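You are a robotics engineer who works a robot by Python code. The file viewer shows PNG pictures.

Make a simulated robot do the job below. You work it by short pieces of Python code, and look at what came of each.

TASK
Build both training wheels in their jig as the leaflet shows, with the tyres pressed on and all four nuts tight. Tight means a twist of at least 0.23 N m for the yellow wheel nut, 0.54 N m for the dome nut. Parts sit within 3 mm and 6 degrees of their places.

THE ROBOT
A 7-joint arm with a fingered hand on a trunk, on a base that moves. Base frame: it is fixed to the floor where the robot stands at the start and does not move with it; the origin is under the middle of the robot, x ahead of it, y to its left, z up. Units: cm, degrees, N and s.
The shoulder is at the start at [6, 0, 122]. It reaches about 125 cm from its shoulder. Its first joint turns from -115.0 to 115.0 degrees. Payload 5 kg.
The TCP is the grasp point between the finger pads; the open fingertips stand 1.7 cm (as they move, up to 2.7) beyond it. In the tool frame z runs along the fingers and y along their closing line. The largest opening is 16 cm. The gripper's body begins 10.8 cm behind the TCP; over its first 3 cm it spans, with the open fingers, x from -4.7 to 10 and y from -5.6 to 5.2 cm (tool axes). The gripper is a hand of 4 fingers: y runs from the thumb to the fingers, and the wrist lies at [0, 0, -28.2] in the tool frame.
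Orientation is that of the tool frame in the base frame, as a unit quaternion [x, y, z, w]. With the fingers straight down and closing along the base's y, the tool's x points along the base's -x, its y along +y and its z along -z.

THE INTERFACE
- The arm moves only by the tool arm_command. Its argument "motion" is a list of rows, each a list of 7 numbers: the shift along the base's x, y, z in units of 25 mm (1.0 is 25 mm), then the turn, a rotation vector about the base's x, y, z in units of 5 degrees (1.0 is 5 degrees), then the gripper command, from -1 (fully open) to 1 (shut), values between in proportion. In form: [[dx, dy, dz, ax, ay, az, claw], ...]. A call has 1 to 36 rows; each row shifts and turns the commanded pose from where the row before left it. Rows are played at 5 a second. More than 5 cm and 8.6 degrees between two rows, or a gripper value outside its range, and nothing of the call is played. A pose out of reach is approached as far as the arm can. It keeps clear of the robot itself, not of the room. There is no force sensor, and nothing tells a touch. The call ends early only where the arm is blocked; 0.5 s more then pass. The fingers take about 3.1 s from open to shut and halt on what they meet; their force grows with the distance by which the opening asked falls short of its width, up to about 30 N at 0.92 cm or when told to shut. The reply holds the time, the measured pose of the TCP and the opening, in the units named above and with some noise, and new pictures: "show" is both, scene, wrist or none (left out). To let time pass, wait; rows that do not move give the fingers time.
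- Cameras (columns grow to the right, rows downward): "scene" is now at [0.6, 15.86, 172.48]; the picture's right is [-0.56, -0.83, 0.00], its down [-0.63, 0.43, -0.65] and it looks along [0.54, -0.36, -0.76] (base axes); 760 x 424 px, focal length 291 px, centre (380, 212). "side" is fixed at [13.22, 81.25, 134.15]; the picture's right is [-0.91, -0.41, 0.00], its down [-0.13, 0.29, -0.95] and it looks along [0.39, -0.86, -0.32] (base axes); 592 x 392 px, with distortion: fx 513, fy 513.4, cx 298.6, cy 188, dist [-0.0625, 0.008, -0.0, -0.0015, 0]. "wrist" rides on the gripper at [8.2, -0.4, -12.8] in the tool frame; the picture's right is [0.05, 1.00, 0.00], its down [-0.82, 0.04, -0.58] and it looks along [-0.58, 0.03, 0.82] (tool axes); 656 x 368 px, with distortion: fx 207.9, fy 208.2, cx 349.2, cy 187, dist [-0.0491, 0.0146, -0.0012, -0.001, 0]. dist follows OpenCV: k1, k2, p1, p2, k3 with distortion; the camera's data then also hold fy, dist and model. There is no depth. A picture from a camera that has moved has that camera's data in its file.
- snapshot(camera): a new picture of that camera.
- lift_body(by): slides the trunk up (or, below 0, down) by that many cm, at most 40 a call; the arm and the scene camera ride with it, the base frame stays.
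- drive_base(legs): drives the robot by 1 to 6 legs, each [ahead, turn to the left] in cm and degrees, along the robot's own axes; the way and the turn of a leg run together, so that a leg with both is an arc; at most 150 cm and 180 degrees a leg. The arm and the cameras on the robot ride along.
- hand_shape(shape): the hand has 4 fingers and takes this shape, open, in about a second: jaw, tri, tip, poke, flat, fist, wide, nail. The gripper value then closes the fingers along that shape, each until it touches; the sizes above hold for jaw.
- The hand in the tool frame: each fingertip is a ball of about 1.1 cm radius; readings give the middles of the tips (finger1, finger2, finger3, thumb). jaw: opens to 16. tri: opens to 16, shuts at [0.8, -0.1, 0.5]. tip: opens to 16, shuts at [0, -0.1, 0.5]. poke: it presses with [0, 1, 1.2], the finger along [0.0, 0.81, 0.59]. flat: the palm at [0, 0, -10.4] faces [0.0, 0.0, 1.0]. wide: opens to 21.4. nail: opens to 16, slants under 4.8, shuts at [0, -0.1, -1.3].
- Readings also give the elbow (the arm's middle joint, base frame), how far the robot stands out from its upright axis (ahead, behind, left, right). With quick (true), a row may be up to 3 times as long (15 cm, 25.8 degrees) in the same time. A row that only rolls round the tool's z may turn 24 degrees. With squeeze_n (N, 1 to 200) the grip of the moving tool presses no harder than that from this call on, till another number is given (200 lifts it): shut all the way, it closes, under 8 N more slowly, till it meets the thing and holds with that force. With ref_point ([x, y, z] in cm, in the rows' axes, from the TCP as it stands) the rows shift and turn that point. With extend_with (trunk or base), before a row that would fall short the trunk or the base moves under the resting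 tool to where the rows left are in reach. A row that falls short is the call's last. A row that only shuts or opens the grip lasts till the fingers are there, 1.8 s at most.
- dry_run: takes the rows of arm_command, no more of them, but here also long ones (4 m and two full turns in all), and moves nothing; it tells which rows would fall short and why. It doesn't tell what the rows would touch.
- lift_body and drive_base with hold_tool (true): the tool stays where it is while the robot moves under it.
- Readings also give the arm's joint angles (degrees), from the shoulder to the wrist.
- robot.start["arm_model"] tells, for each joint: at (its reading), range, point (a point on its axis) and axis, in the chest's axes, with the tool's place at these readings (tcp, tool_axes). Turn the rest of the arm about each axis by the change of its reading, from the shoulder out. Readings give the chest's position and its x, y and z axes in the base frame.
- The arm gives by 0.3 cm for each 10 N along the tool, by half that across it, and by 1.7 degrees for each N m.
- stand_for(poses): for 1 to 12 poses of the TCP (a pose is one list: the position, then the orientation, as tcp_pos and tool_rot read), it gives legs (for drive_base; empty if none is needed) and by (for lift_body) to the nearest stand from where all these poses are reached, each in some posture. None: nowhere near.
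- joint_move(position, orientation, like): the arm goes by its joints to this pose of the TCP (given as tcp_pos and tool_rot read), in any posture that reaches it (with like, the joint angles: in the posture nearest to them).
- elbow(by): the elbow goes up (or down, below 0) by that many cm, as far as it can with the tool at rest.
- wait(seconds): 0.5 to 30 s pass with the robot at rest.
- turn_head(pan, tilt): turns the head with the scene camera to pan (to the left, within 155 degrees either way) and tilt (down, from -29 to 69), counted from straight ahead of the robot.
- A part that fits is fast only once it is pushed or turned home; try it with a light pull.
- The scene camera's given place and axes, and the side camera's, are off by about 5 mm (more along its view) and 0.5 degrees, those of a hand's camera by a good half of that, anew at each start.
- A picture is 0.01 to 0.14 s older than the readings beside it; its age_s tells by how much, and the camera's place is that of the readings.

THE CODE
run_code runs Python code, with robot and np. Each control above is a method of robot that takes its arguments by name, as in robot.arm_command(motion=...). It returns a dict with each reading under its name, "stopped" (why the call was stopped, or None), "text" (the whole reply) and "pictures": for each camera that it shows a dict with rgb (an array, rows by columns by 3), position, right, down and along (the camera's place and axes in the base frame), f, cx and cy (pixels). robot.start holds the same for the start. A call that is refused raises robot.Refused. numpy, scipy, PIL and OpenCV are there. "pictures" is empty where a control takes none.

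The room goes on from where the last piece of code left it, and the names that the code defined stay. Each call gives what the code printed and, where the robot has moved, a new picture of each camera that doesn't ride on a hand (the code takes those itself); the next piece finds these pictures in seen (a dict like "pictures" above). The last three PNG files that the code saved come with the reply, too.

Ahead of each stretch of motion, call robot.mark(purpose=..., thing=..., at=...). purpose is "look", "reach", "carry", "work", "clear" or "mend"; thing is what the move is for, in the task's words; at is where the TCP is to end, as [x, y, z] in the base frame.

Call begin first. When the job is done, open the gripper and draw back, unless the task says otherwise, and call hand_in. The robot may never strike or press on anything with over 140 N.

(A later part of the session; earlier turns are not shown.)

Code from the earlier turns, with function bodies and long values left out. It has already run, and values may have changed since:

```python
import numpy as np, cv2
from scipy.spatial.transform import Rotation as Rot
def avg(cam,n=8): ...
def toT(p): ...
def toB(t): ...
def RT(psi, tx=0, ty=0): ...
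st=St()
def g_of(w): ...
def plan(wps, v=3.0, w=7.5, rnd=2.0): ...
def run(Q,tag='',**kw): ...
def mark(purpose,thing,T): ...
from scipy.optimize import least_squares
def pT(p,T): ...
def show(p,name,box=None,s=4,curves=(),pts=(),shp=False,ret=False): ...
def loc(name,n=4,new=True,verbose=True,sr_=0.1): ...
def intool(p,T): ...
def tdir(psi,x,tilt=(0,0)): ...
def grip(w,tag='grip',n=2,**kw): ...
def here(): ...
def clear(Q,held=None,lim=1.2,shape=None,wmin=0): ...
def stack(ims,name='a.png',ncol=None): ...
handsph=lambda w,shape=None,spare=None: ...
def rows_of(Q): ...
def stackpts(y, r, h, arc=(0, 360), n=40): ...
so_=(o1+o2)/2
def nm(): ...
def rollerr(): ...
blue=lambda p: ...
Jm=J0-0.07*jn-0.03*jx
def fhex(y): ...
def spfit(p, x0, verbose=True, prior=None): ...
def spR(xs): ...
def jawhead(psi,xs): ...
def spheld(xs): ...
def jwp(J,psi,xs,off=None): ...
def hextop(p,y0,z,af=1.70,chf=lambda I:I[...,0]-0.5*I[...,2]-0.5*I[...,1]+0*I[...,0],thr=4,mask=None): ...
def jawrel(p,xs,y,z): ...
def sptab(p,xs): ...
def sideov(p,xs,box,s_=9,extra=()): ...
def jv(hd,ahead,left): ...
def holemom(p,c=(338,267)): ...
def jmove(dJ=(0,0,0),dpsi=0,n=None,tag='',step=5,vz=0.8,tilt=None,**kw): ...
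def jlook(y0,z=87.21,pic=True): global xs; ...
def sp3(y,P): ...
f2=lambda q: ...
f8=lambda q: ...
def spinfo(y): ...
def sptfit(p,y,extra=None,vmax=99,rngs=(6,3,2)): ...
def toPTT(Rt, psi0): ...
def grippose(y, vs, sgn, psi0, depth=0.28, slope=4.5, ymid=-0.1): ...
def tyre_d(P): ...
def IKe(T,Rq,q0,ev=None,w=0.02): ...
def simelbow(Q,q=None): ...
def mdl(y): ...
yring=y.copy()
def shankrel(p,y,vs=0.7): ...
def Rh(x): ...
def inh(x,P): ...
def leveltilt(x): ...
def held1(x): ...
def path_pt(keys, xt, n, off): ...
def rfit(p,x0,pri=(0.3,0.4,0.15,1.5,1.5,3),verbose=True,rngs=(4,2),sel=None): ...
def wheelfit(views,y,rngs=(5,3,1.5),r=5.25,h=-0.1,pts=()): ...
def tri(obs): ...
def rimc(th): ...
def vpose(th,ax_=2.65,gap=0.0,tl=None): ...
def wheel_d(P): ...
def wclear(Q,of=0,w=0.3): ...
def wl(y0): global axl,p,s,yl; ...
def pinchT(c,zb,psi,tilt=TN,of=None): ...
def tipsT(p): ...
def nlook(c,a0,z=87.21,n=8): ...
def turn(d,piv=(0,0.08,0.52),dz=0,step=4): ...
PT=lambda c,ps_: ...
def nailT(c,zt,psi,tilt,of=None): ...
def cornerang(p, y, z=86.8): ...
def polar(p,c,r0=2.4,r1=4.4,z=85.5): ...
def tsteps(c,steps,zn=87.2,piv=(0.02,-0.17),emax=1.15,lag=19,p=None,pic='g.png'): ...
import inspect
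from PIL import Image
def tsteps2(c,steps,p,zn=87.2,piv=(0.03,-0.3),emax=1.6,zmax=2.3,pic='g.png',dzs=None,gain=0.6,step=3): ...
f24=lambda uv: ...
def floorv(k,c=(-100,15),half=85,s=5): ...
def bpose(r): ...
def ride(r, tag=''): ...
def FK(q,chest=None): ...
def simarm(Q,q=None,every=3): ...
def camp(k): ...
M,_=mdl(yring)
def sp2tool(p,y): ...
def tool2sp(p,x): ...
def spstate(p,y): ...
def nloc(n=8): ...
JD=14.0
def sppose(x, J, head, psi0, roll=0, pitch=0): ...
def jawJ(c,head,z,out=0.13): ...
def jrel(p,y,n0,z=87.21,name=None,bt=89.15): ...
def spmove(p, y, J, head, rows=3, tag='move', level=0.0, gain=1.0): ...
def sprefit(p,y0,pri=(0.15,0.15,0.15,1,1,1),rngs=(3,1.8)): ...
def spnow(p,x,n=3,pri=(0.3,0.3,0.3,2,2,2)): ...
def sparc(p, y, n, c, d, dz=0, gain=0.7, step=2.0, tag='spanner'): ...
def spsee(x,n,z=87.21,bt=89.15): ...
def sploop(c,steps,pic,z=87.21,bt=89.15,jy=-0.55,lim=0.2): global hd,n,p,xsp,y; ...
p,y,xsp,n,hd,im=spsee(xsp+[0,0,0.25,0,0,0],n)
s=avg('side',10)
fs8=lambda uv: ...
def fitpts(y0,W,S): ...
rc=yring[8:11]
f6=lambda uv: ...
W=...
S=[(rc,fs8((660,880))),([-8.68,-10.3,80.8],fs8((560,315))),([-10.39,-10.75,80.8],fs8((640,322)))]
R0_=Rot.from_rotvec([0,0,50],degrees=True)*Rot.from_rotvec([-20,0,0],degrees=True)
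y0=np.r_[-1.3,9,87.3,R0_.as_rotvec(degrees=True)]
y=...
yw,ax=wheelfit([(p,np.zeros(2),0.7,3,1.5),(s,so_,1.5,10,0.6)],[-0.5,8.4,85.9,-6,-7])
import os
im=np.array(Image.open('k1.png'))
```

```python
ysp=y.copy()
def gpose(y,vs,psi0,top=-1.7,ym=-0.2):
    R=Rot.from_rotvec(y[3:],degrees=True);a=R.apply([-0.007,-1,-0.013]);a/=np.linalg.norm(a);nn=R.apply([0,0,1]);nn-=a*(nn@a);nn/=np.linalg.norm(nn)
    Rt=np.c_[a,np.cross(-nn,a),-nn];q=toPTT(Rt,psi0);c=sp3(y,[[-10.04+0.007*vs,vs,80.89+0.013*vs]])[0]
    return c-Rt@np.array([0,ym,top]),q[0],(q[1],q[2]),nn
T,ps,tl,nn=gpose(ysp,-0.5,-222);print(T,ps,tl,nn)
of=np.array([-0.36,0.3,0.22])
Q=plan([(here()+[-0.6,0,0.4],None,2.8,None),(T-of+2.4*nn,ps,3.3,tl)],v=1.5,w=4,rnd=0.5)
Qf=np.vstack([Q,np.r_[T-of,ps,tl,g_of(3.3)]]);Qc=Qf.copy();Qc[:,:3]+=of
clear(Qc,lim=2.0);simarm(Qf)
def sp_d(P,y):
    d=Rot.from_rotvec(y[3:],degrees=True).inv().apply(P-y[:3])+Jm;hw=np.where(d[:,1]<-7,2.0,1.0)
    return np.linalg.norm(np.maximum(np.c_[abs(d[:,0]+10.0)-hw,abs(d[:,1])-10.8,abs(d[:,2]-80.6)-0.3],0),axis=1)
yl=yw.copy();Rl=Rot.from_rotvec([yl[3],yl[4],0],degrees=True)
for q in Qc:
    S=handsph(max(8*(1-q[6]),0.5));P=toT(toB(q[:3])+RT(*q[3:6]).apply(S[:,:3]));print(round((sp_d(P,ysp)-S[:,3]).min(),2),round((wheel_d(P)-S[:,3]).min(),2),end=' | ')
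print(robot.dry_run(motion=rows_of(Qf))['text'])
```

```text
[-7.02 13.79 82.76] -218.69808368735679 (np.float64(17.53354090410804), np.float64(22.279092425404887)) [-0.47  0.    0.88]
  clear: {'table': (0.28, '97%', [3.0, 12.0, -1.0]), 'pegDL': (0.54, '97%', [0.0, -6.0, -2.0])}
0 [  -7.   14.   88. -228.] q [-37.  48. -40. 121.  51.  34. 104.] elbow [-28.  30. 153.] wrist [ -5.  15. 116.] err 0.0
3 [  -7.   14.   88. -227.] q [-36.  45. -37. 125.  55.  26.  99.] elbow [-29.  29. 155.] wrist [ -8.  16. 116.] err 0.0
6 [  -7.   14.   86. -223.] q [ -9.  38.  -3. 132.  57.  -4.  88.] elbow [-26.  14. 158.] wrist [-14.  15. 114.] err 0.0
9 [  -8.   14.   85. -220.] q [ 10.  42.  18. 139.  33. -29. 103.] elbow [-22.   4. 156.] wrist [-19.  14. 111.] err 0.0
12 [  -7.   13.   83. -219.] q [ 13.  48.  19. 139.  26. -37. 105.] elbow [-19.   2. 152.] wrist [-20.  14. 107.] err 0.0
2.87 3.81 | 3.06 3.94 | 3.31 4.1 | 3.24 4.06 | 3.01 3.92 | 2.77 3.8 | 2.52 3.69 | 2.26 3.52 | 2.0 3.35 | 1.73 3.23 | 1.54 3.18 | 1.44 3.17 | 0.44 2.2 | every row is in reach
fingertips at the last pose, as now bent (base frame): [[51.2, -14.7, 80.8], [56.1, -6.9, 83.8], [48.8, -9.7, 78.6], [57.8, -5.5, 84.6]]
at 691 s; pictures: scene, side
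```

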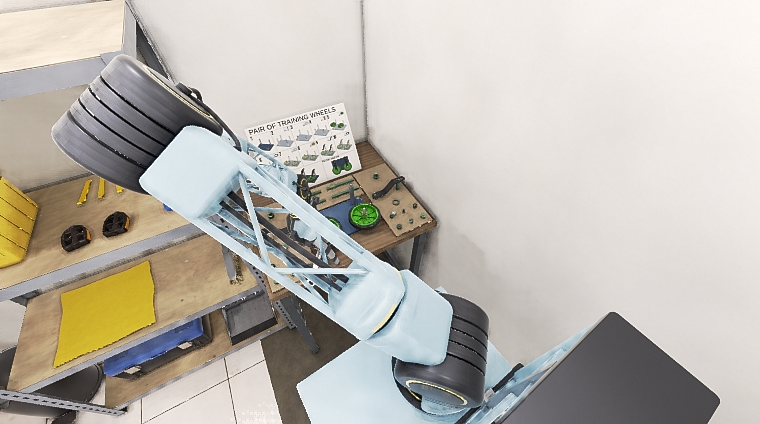

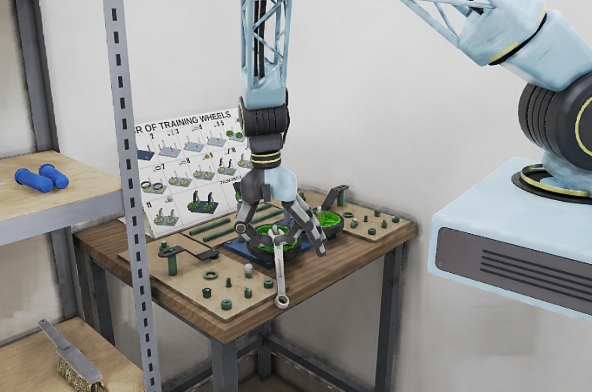

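```python
def gpose(y,vs,psi0,top=-1.7,ym=-0.2,dr=0):
    R=Rot.from_rotvec(y[3:],degrees=True);a=R.apply([-0.007,-1,-0.013]);a/=np.linalg.norm(a);nn=R.apply([0,0,1]);nn-=a*(nn@a);nn/=np.linalg.norm(nn)
    Rt=np.c_[a,np.cross(-nn,a),-nn]@Rot.from_rotvec([dr,0,0],degrees=True).as_matrix();q=toPTT(Rt,psi0);c=sp3(y,[[-10.04+0.007*vs,vs,80.89+0.013*vs]])[0]
    return c-Rt@np.array([0,ym,top]),q[0],(q[1],q[2]),-Rt[:,2]
T,ps,tl,nn=gpose(ysp,-0.5,-222,dr=-3);print(T,ps,tl,nn)
Q=plan([(here()+[-0.6,0,0.4],None,2.8,None),(T-of+2.2*nn,ps,3.3,tl)],v=1.5,w=4,rnd=0.5)
mark('mend','slipped spanner',T);run(Q,'to spanner')
p=loc(nm(),n=8);y=ysp.copy()
for i in range(3): y=sprefit(p,y,pri=(0.15,0.15,0.15,1,1,1))
spstate(p,y);print(y-ysp,st.last['fingertips']);show(p,'m2.png',(200,0,480,300),s=3.5,shp=True,curves=[sp3(y,M)])
```

```text
[-7.08 13.72 82.75] -219.29125302598177 (np.float64(14.686322033309144), np.float64(22.168320993225247)) [-0.45  0.04  0.89]
to spanner t 694.9 T [-7.98 13.94 84.67] err [-0.29  0.42  0.17] rot [-0.28  0.31  0.13] w 3.19 j7 91.9 
 loc w309 n 62 med 0.13 dv [ 0.02  0.1  -0.07  0.05 -0.05  0.03] sd [0.04 0.03 0.05] tool [-7.92 13.85 84.69] off [-0.23  0.33  0.19] roff [-0.4   0.31  0.19]
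   J [-1.53  8.63 87.59] heading -42.1 pitch 22.6 roll 16.3 | shank top at pinch [-0.02  0.51] J in tool [ 8.73 -0.27  0.48]
[ 0.04 -0.03 -0.11 -0.17  0.59  0.36] [[2.93, 12.49, -1.55], [0.01, 2.71, -1.09], [-3.0, 12.44, -1.51], [-0.04, -2.91, -1.31]]
at 695 s; pictures: scene, side, m2.png
```

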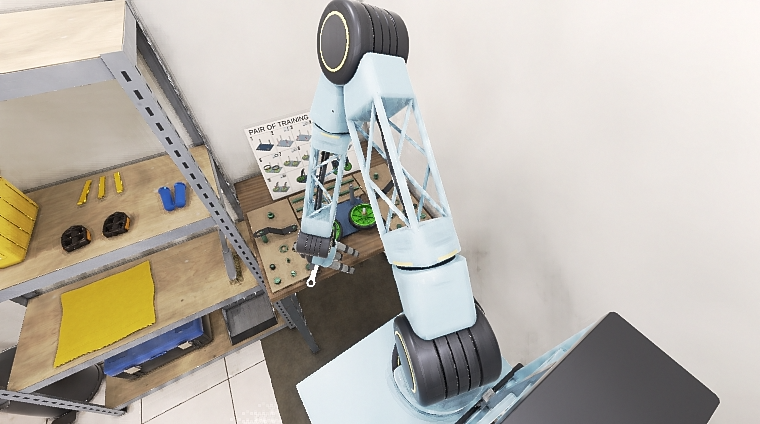

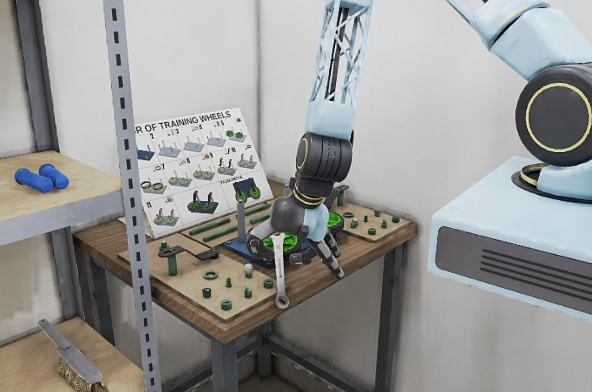

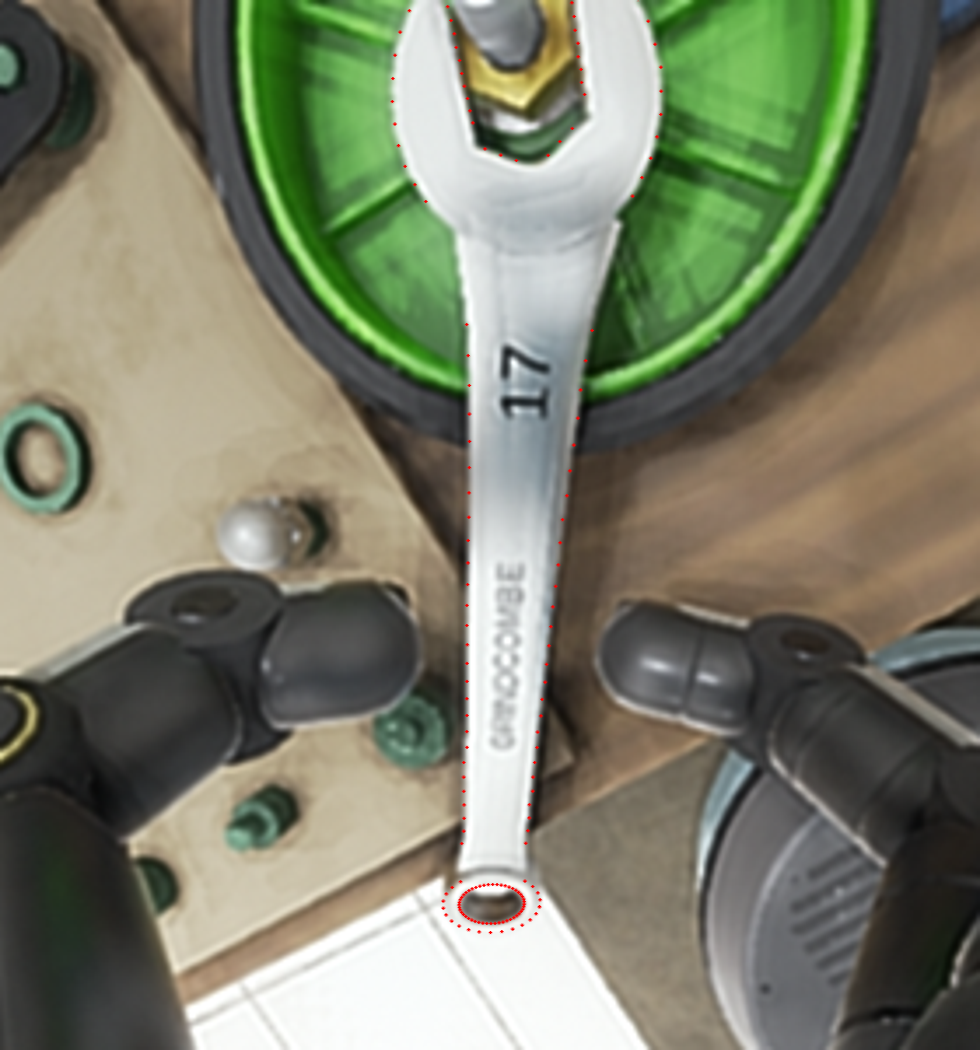

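```python
ysp=y.copy();d=tdir(st.psi,(0,0.08,2.2),st.tilt);T0=here()
run(np.array([np.r_[T0+d*a,st.psi,st.tilt,g_of(3.3-0.5*a)] for a in(0.15,0.42,0.7,0.9,1)]),'in')
p=loc(nm(),n=8);y=ysp.copy()
for i in range(3): y=sprefit(p,y,pri=(0.15,0.15,0.15,1,1,1))
spstate(p,y);print(y-ysp,st.last['fingertips'],tipsT(p));show(p,'m3.png',(200,0,480,320),s=3.2,shp=True,curves=[sp3(y,M)])
```

```text
in t 696.3 T [-7.03 13.61 82.74] err [-0.27  0.26  0.23] rot [-0.28  0.31  0.13] w 2.88 j7 92.0 
 loc w310 n 45 med 0.18 dv [-0.08  0.07 -0.14 -0.02  0.06 -0.03] sd [0.04 0.03 0.04] tool [-7.14 13.64 82.76] off [-0.37  0.28  0.25] roff [-0.49  0.4   0.24]
   J [-1.49  8.63 87.58] heading -42.0 pitch 22.5 roll 16.1 | shank top at pinch [-0.2  -1.58] J in tool [ 8.8  -0.44 -1.59]
[ 0.04  0.   -0.01  0.04  0.26  0.07] [[2.93, 12.49, -1.55], [0.11, 2.47, -1.1], [-3.0, 11.75, -0.95], [-0.01, -2.73, -1.41]] [[-12.95   2.11  82.29]
 [ -8.96  11.69  83.2 ]
 [-16.37   6.33  79.71]
 [ -6.2   15.86  84.66]]
at 696 s; pictures: scene, side, m3.png
```

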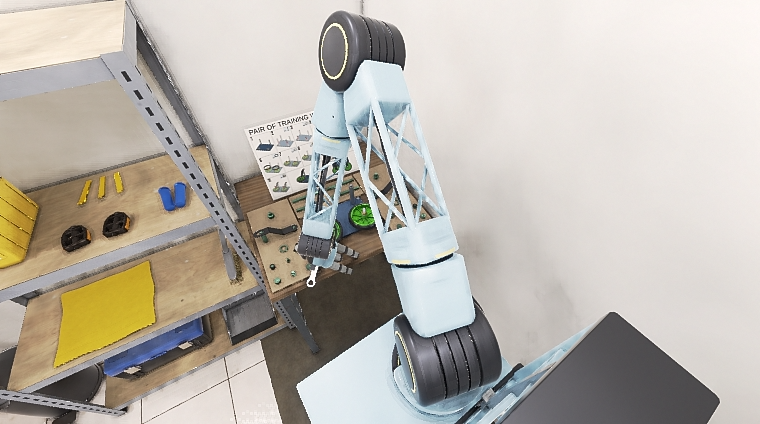

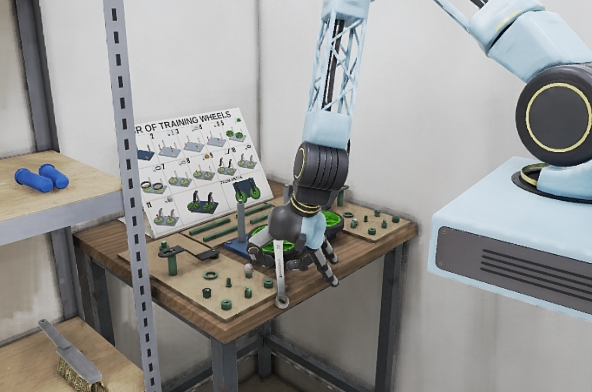

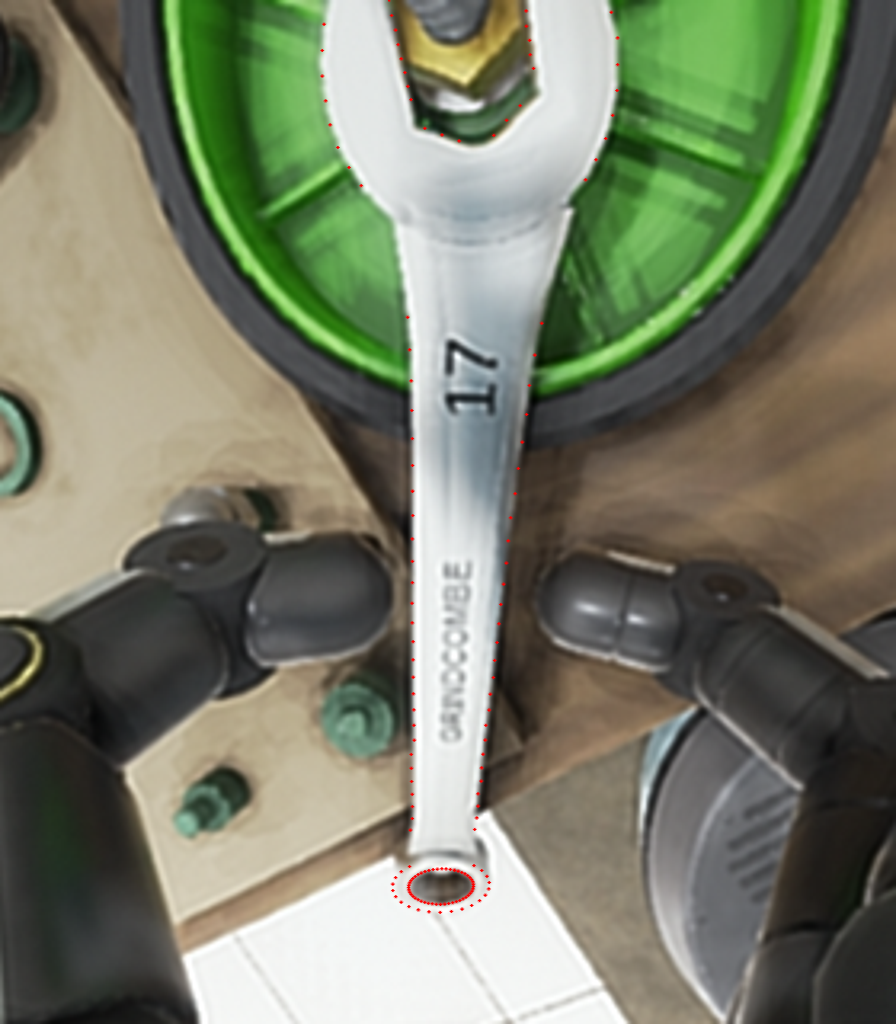

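```python
ysp=y.copy();T0=here()+tdir(st.psi,(0,-0.05,0.08),st.tilt)
run(np.array([np.r_[T0,st.psi,st.tilt,g_of(2.3)]]),'centre')
grip(0,n=4,squeeze_n=7)
run(np.array([np.r_[T0+np.array([-0.15,0.1,1])*dz,st.psi,st.tilt,1.0] for dz in(0.15,0.3,0.45,0.6)]),'test')
p=loc(nm(),n=8);y,xsp=spnow(p,sp2tool(camp('w310'),ysp)+[0,0,0.1,0,0,0]);show(p,'m4.png',(200,0,480,320),s=3.2,shp=True,curves=[sp3(y,M)])
```

```text
centre t 697.1 T [-6.97 13.7  82.66] err [-0.28  0.3   0.21] rot [-0.39  0.33  0.11] w 2.34 j7 92.0 
grip t 699.0 T [-6.95 13.79 82.61] err [-0.26  0.4   0.16] rot [-0.39  0.33  0.11] w 1.37 j7 92.0 
  tips [0.02, 1.64, -1.18] [0.0, -1.99, -1.41]
test t 700.5 T [-7.08 13.85 83.13] err [-0.29  0.4   0.08] rot [-0.39  0.33  0.11] w 1.36 j7 91.8 
 loc w311 n 57 med 0.20 dv [-0.06 -0.06 -0.05  0.01 -0.03  0.01] sd [0.04 0.03 0.04] tool [-7.12 13.72 83.12] off [-0.33  0.27  0.07] roff [-0.38  0.39  0.2 ]
  f2 [0.02, 1.64, -1.18] th [0.0, -1.99, -1.41] spare 9.63 off [-0.33  0.27  0.07]
   J [-1.81  8.74 88.45] heading -42.6 pitch 25.1 roll 15.2 | shank top at pinch [-0.15 -1.77] J in tool [ 8.74 -0.41 -2.2 ]
at 701 s; pictures: scene, side, m4.png
```

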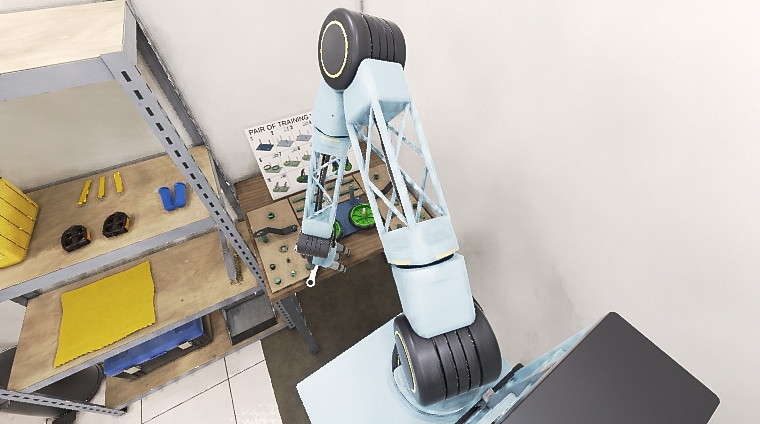

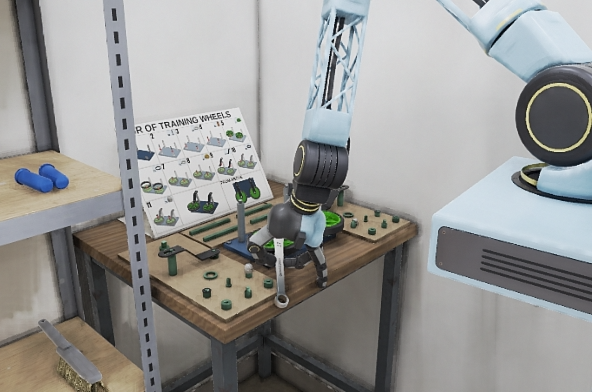

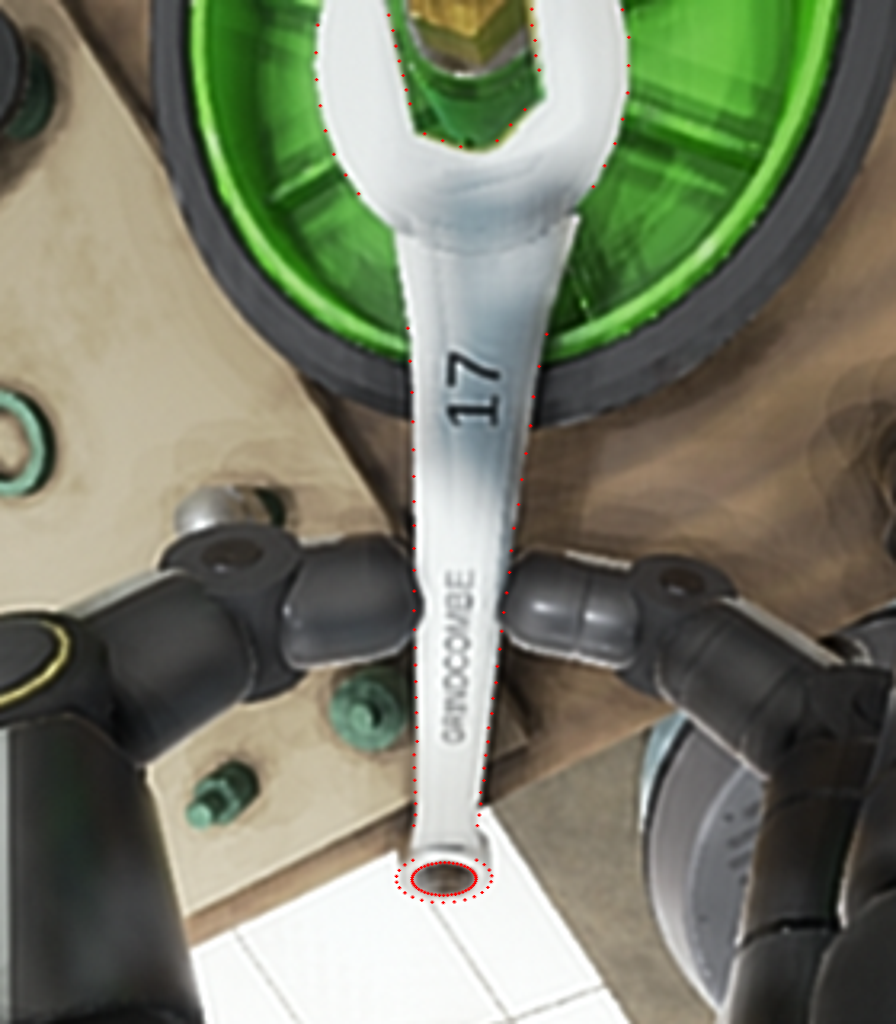

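```python
T0=here();xt=np.array([0,-0.15,-1.5]);c=here()+tdir(st.psi,xt,st.tilt)
Q=path_pt([(c+[-0.1,0.05,1.0],st.psi,st.tilt),(c+[0,0,2.6],st.psi,np.array(st.tilt)*0.8)],xt,[3,3],np.zeros(3));run(Q,'lift')
p=loc(nm(),n=8);y,xsp=spnow(p,xsp);s=avg('side',6)
yw,ax=wheelfit([(p,np.zeros(2),0.7,3,1.5),(s,so_,1.5,10,0.6)],[0,8,85.9,0,0],rngs=(8,5,3,1.5))
show(p,'m5.png',(200,0,480,320),s=3.2,shp=True,curves=[sp3(y,M),stackpts(yw,5.25,-0.1,n=90)[0]])
```

```text
lift t 702.1 T [-7.18 13.82 85.72] err [-0.27  0.35  0.12] rot [-0.36  0.05  0.18] w 1.36 j7 84.5 
 loc w312 n 65 med 0.17 dv [ 0.03  0.05 -0.03  0.04 -0.08  0.04] sd [0.04 0.03 0.04] tool [-7.25 13.77 85.77] off [-0.34  0.31  0.17] roff [-0.36  0.11  0.15]
  f2 [0.02, 1.64, -1.18] th [0.0, -1.99, -1.41] spare 9.63 off [-0.34  0.31  0.17]
   J [-1.24  8.71 89.93] heading -40.3 pitch 16.7 roll 13.0 | shank top at pinch [-0.14 -1.76] J in tool [ 8.76 -0.44 -1.51]
  rim [-0.06  8.   86.02 -0.34 -1.36] axis [-0.02  0.01  1.  ] lean 1.4 n [52, 33] 77 head bottom [ 0.02  7.98 82.67] nut mid [-0.08  8.01 86.99]
at 702 s; pictures: scene, side, m5.png
```

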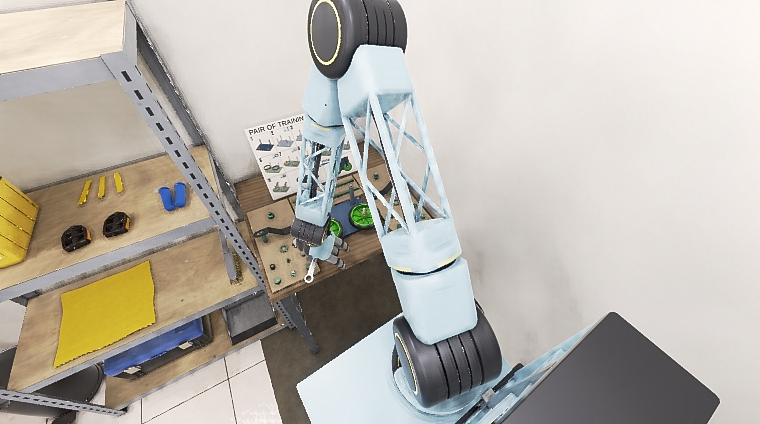

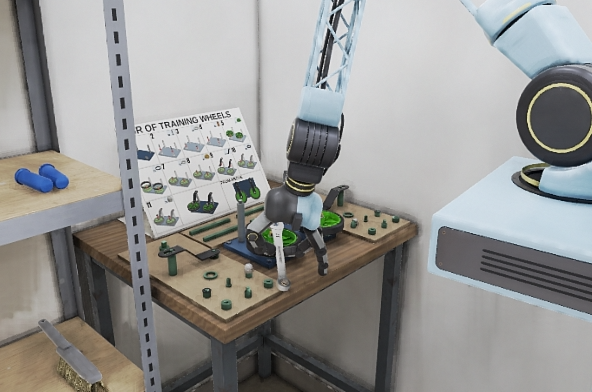

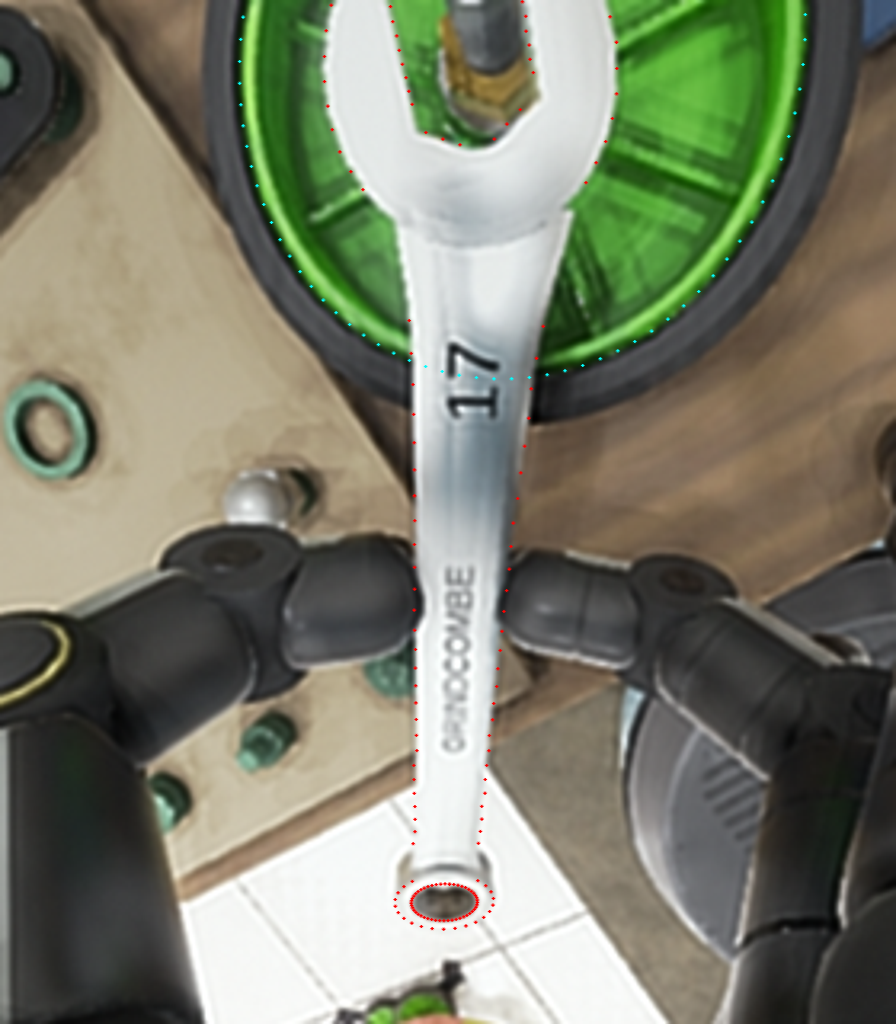

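```python
cR=(0.02,-8.02);of=np.array([-0.34,0.28,0.17])
T,ps,tl=sppose(xsp,jawJ(cR,-23,91.2,out=0.2),-23,-204);print(T,ps,tl)
Q=plan([(np.r_[here()[:2]+[0,-1],90.5],-215,None,(6,9)),(T-of+[0,2,1.5],None,None,None),(T-of,ps,None,tl)],v=2.2,w=4,rnd=2);Q[:,6]=1
Q=plan([(np.r_[here()[:2]+[0,-0.5],90.6],-216,None,(8,12)),(T-of+[0,2.5,1.5],ps-2,None,tl),(T-of,ps,None,tl)],v=2.2,w=4,rnd=2);Q[:,6]=1
hs=np.array([[x_,-0.3,-1.3,0.9] for x_ in np.arange(-10,8,1.5)]+[[9,1,-1.2,0.6],[9,-1.8,-1.2,0.6],[10.3,0.5,-1.2,0.4]]);Qc=Q.copy();Qc[:,:3]+=of;clear(Qc,held=hs);simarm(Q,every=5)
mark('work','right yellow wheel nut',T);run(Q,'to nut')
p,y,xsp,n,hd,im=spsee(xsp,np.array([cR[0],cR[1],52]));stack([im],'m6.png')
```

```text
[-8.39 -4.99 89.53] -203.3245086332846 (np.float64(-2.159548190715852), np.float64(1.1537709936435563))
  clear: {'boltL': (0.45, '0%', 'held'), 'whlL': (1.02, '0%', 'held')}
0 [  -7.   13.   86. -219.] q [ 15.  41.  23. 136.  51. -24.  83.] elbow [-23.   1. 157.] wrist [-17.  14. 113.] err 0.0
5 [  -7.    7.   91. -212.] q [-13.  34. -19. 132.  53.  11.  73.] elbow [-29.  14. 161.] wrist [-12.   7. 119.] err 0.0
10 [  -8.   -3.   90. -205.] q [-10.  38. -29. 126.  40.  24.  70.] elbow [-26.  13. 159.] wrist [ -8.  -2. 119.] err 0.0
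12 [  -8.   -5.   89. -203.] q [ -7.  40. -27. 125.  41.  23.  66.] elbow [-25.  11. 158.] wrist [ -8.  -4. 118.] err 0.0
to nut t 705.6 T [-8.23 -4.88 89.46] err [-0.18  0.39  0.1 ] rot [-0.32 -0.02  0.22] w 1.36 j7 -29.5 
  f2 [0.02, 1.64, -1.18] th [0.0, -1.99, -1.41] spare 9.63 off [-0.26  0.25  0.08]
   J [-0.07 -7.96 90.94] heading -22.6 pitch -0.9 roll 0.2 | shank top at pinch [-0.13 -1.72] J in tool [ 8.76 -0.44 -1.33]
   nut [-0.02 -8.04] ang 53.2 n 42 rms 0.35 | along jaw 0.05 left -0.07 nut-jaw angle 1.8
   psi -203.3 lag across -0.13 along -0.34 roll 0.34
at 706 s; pictures: scene, side, m6.png
```

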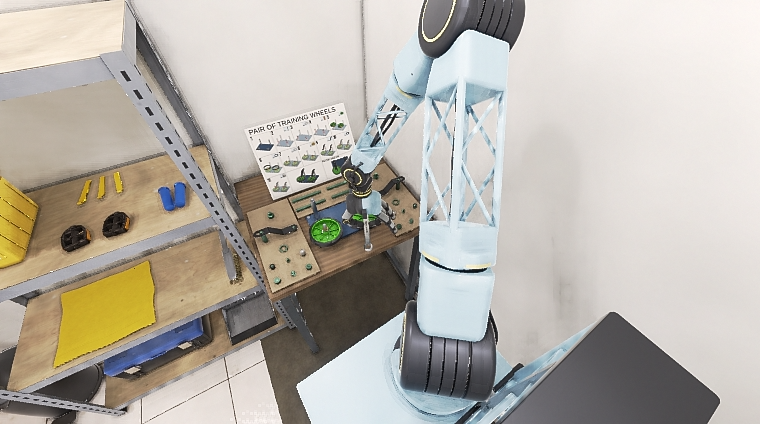

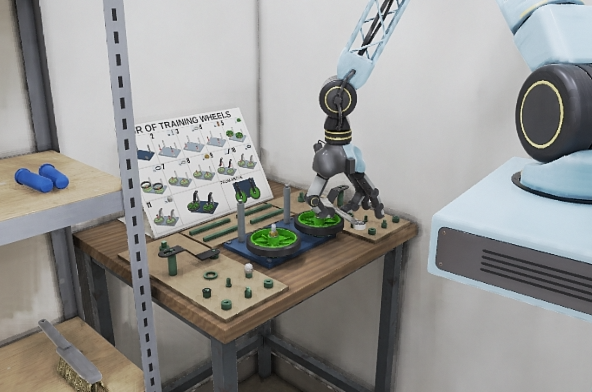

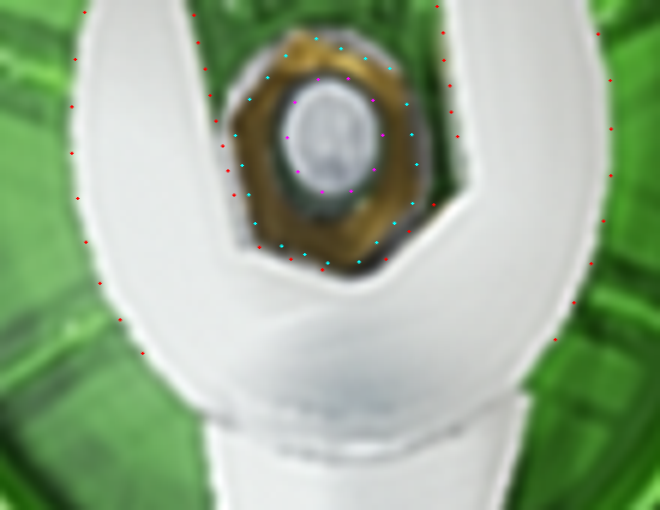

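```python
print(toT(np.array(st.last['elbow'])),st.last['joint angles'])
spmove(p,y,jawJ(n[:2],-21.3,88.2,out=0.2),-21.3,rows=4)
p,y,xsp,n,hd,im=spsee(xsp,n);stack([im],'m7.png')
```

```text
[-29.55 -13.18 157.63] [41.8, 40.0, 30.7, 125.9, 126.9, -27.7, -29.5]
move t 706.9 T [-8.58 -5.18 86.59] err [-0.31  0.33 -0.04] rot [-0.32  0.12  0.04] w 1.36 j7 -27.2 
  f2 [0.02, 1.64, -1.18] th [0.0, -1.99, -1.41] spare 9.63 off [-0.42  0.23  0.02]
   J [-0.4  -8.06 88.11] heading -21.5 pitch -1.2 roll 1.2 | shank top at pinch [-0.13 -1.73] J in tool [ 8.76 -0.43 -1.3 ]
   nut [-0.11 -8.04] ang 52.8 n 28 rms 0.33 | along jaw 0.29 left 0.06 nut-jaw angle 0.3
   psi -202.0 lag across -0.06 along -0.47 roll 0.19
at 707 s; pictures: scene, side, m7.png
```

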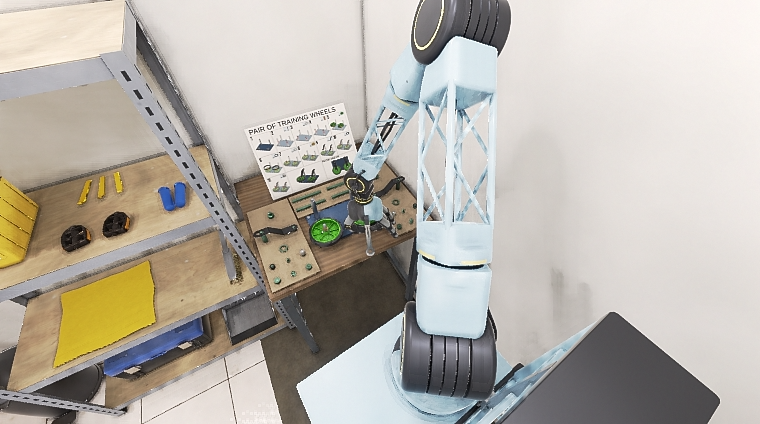

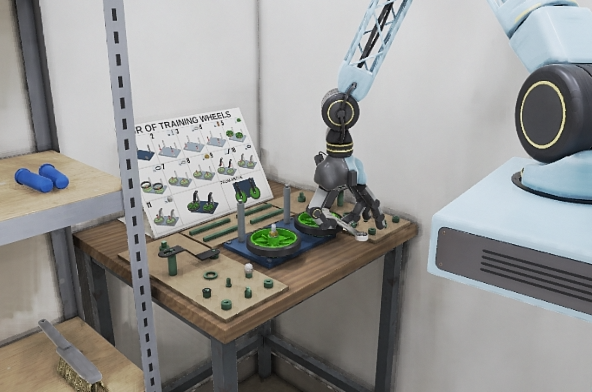

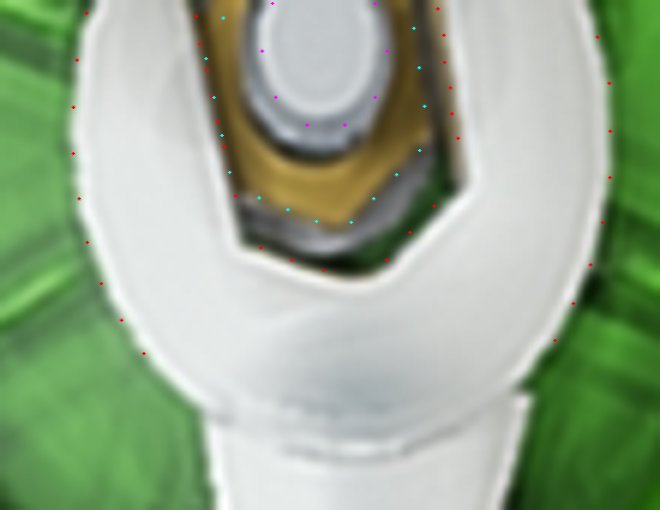

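```python
def jdirs(hd): j=np.radians(hd+JD);return np.array([np.cos(j),np.sin(j),0]),np.array([-np.sin(j),np.cos(j),0])
al,lf=jdirs(hd)
spmove(p,y,y[:3]+0.08*lf+0.06*al+[0,0,-0.5],hd+0.3,rows=4)
p,y,xsp,n,hd,im=spsee(xsp,n);stack([im],'m8.png')
```

```text
move t 708.0 T [-8.58 -5.14 86.19] err [-0.36  0.34  0.06] rot [-0.33  0.02  0.47] w 1.36 j7 -27.1 
  f2 [0.02, 1.64, -1.18] th [0.0, -1.99, -1.41] spare 9.63 off [-0.42  0.21  0.07]
   J [-0.32 -7.99 87.72] heading -21.1 pitch -0.9 roll 2.0 | shank top at pinch [-0.14 -1.75] J in tool [ 8.76 -0.43 -1.36]
   nut [-0.03 -8.01] ang 54.2 n 27 rms 0.22 | along jaw 0.29 left 0.01 nut-jaw angle 1.3
   psi -201.7 lag across -0.04 along -0.46 roll 0.41
at 708 s; pictures: scene, side, m8.png
```

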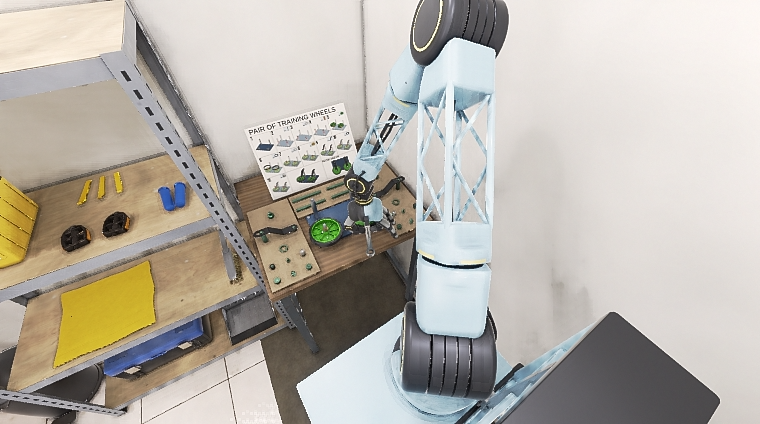

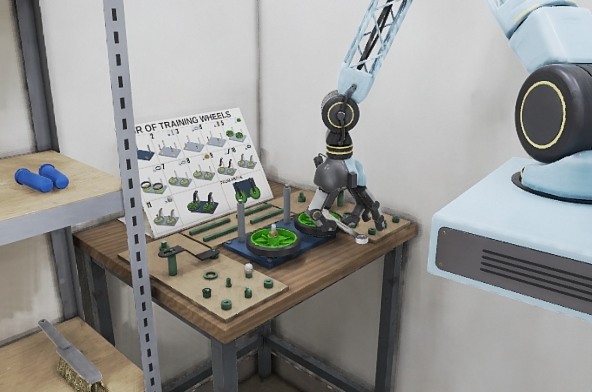

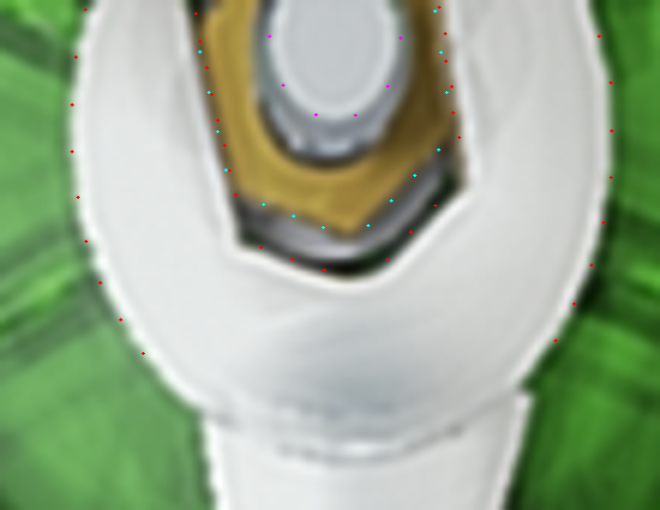

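```python
al,lf=jdirs(hd)
spmove(p,y,y[:3]+0.08*al+[0,0,-0.45],hd+0.5,rows=3)
p,y,xsp,n,hd,im=spsee(xsp,n);stack([im],'m9.png')
```

```text
move t 709.0 T [-8.34 -5.32 85.87] err [-0.18  0.24  0.19] rot [-0.44  0.14  0.48] w 1.36 j7 -27.2 
  f2 [0.02, 1.64, -1.18] th [0.0, -1.99, -1.41] spare 9.63 off [-0.33  0.25  0.17]
   J [-0.17 -8.   87.38] heading -20.9 pitch -0.8 roll 1.5 | shank top at pinch [-0.13 -1.73] J in tool [ 8.76 -0.38 -1.38]
   nut [-0.03 -8.  ] ang 54.2 n 29 rms 0.18 | along jaw 0.13 left 0.02 nut-jaw angle 1.1
   psi -201.2 lag across -0.11 along -0.40 roll 0.38
at 709 s; pictures: scene, side, m9.png
```

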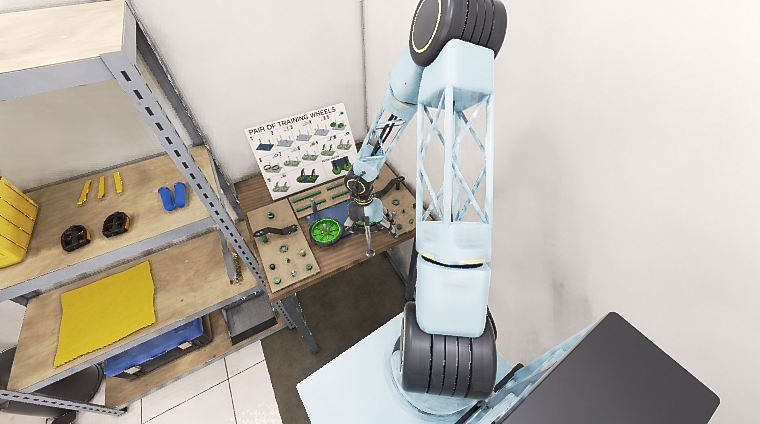

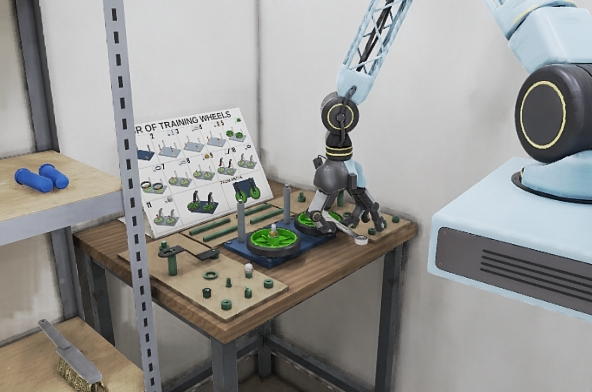

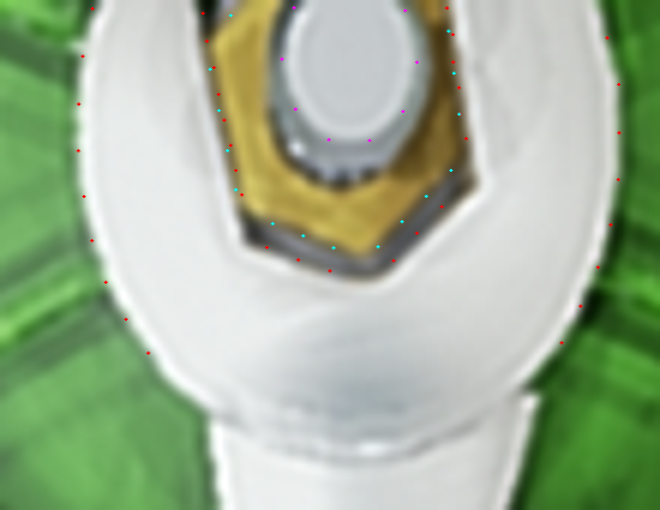

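```python
def shanktop(p,y):
    x=intool(p,sp3(y,[[-10.04+0.007*v,v,80.89+0.013*v] for v in(-5,5)]));return (x[0]+(x[1]-x[0])*x[0,0]/(x[0,0]-x[1,0]))[1:]
def sploop(c,steps,pic,z=87.21,bt=89.15,lim=0.22,jl=0.3):
    global p,y,xsp,n,hd
    ims=[];z0=shanktop(p,y)[1];jy=xsp[1]
    for d in steps:
        sparc(p,y,n,c,d);p,y,xsp,n,hd,im=spsee(xsp,n+[0,0,d*0.8,0],z=z,bt=bt);ims.append(cv2.resize(im,None,fx=.6,fy=.6))
        if np.hypot(n[0]-c[0],n[1]-c[1])>lim or abs(xsp[1]-jy)>jl or abs(shanktop(p,y)[1]-z0)>0.12: print('STOP');break
    stack(ims,pic,min(4,len(ims)))
cR=(-0.02,-8.01)
sploop(cR,[-5,-4,-3,-3],'n1.png')
```

```text
f2 [0.02, 1.64, -1.18] th [0.0, -1.99, -1.41] spare 9.63 off [-0.41  0.21  0.17]
   J [-0.17 -7.96 87.19] heading -25.1 pitch -1.8 roll -0.2 | shank top at pinch [-0.11 -1.71] J in tool [ 8.78 -0.5  -1.19]
   nut [-0.06 -7.96] ang 52.0 n 28 rms 0.26 | along jaw 0.11 left 0.02 nut-jaw angle 3.1
   psi -206.2 lag across -0.01 along -0.46 roll 0.25
  f2 [0.02, 1.64, -1.18] th [0.0, -1.99, -1.41] spare 9.63 off [-0.39  0.28  0.15]
   J [-0.16 -7.96 87.17] heading -29.4 pitch -1.8 roll 0.4 | shank top at pinch [-0.11 -1.7 ] J in tool [ 8.76 -0.45 -1.2 ]
   nut [-0.06 -7.96] ang 47.8 n 29 rms 0.38 | along jaw 0.10 left 0.02 nut-jaw angle 3.2
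   psi -210.2 lag across -0.04 along -0.48 roll 0.27
  f2 [0.02, 1.64, -1.18] th [0.0, -1.99, -1.41] spare 9.63 off [-0.37  0.27  0.03]
   J [-0.12 -7.96 87.16] heading -32.3 pitch -1.1 roll -0.7 | shank top at pinch [-0.12 -1.72] J in tool [ 8.73 -0.47 -1.32]
   nut [-0.01 -7.97] ang 44.3 n 30 rms 0.28 | along jaw 0.11 left 0.02 nut-jaw angle 2.6
   psi -213.2 lag across -0.03 along -0.45 roll 0.20
  f2 [0.02, 1.64, -1.18] th [0.0, -1.99, -1.41] spare 9.63 off [-0.43  0.18  0.03]
   J [-0.13 -7.95 87.16] heading -34.5 pitch -1.1 roll -0.3 | shank top at pinch [-0.11 -1.71] J in tool [ 8.71 -0.55 -1.32]
   nut [-0.01 -7.98] ang 42.0 n 30 rms 0.30 | along jaw 0.12 left 0.02 nut-jaw angle 2.4
   psi -216.2 lag across 0.11 along -0.46 roll 0.58
at 712 s; pictures: scene, side, n1.png
```

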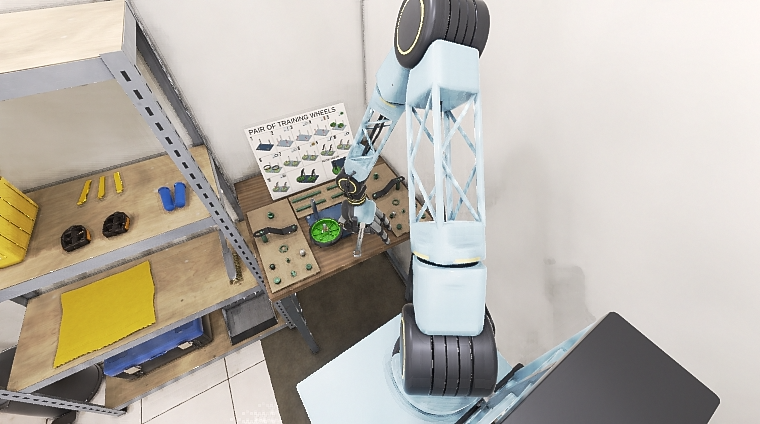

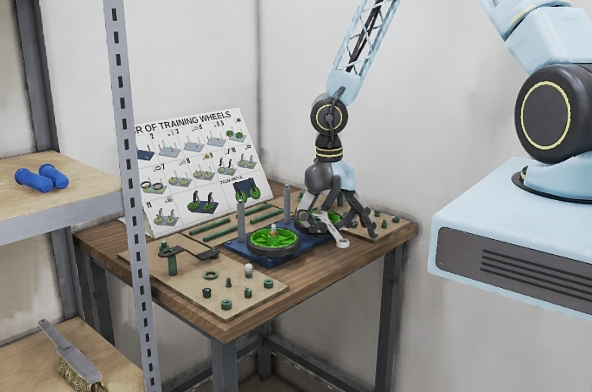

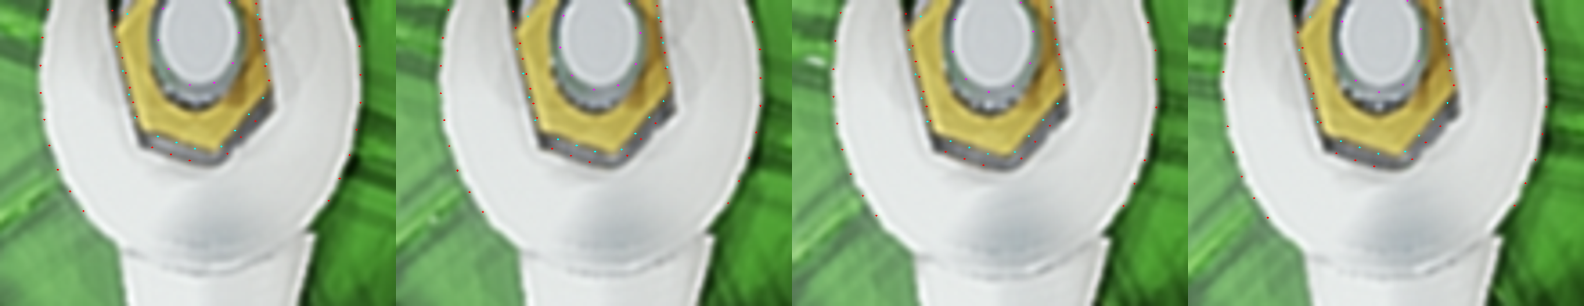

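```python
xn=intool(p,[n[0],n[1],y[2]]);c0=here()+st.off+tdir(st.psi,xn,st.tilt)
Qc=np.array([np.r_[c0-tdir(st.psi+d,xn,st.tilt),st.psi+d,st.tilt,g_of(1.5)] for d in(-4,-8,-12,-16)]);clear(Qc,lim=1.5,wmin=1.5)
sploop(cR,[-3,-3,-3],'n2.png')
```

```text
clear: {'whlR': (1.27, '0%', [0.0, -2.0, -1.0]), 'whlL': (0.33, '93%', [0.0, -5.0, -2.0])}
  f2 [0.02, 1.64, -1.18] th [0.0, -1.99, -1.41] spare 9.63 off [-0.43  0.21  0.07]
   J [-0.09 -7.94 87.19] heading -37.2 pitch -1.2 roll 1.4 | shank top at pinch [-0.11 -1.72] J in tool [ 8.74 -0.61 -1.3 ]
   nut [ 0.02 -7.96] ang 39.8 n 28 rms 0.26 | along jaw 0.11 left 0.03 nut-jaw angle 3.0
   psi -219.2 lag across 0.11 along -0.46 roll 0.36
  f2 [0.02, 1.64, -1.18] th [0.0, -1.99, -1.41] spare 9.51 off [-0.43  0.26  0.02]
   J [-0.1  -7.93 87.14] heading -40.3 pitch -1.1 roll 0.4 | shank top at pinch [-0.13 -1.7 ] J in tool [ 8.76 -0.62 -1.3 ]
   nut [ 0.01 -7.95] ang 36.6 n 29 rms 0.36 | along jaw 0.10 left 0.03 nut-jaw angle 3.0
   psi -222.2 lag across 0.10 along -0.50 roll 0.33
  f2 [0.02, 1.64, -1.18] th [0.0, -1.99, -1.41] spare 9.51 off [-0.28  0.3   0.1 ]
   J [-0.01 -7.91 87.21] heading -43.5 pitch -1.1 roll 0.3 | shank top at pinch [-0.12 -1.7 ] J in tool [ 8.71 -0.61 -1.29]
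   nut [ 0.1  -7.95] ang 33.4 n 30 rms 0.23 | along jaw 0.11 left 0.02 nut-jaw angle 2.9
   psi -225.2 lag across -0.02 along -0.41 roll 0.23
at 715 s; pictures: scene, side, n2.png
```

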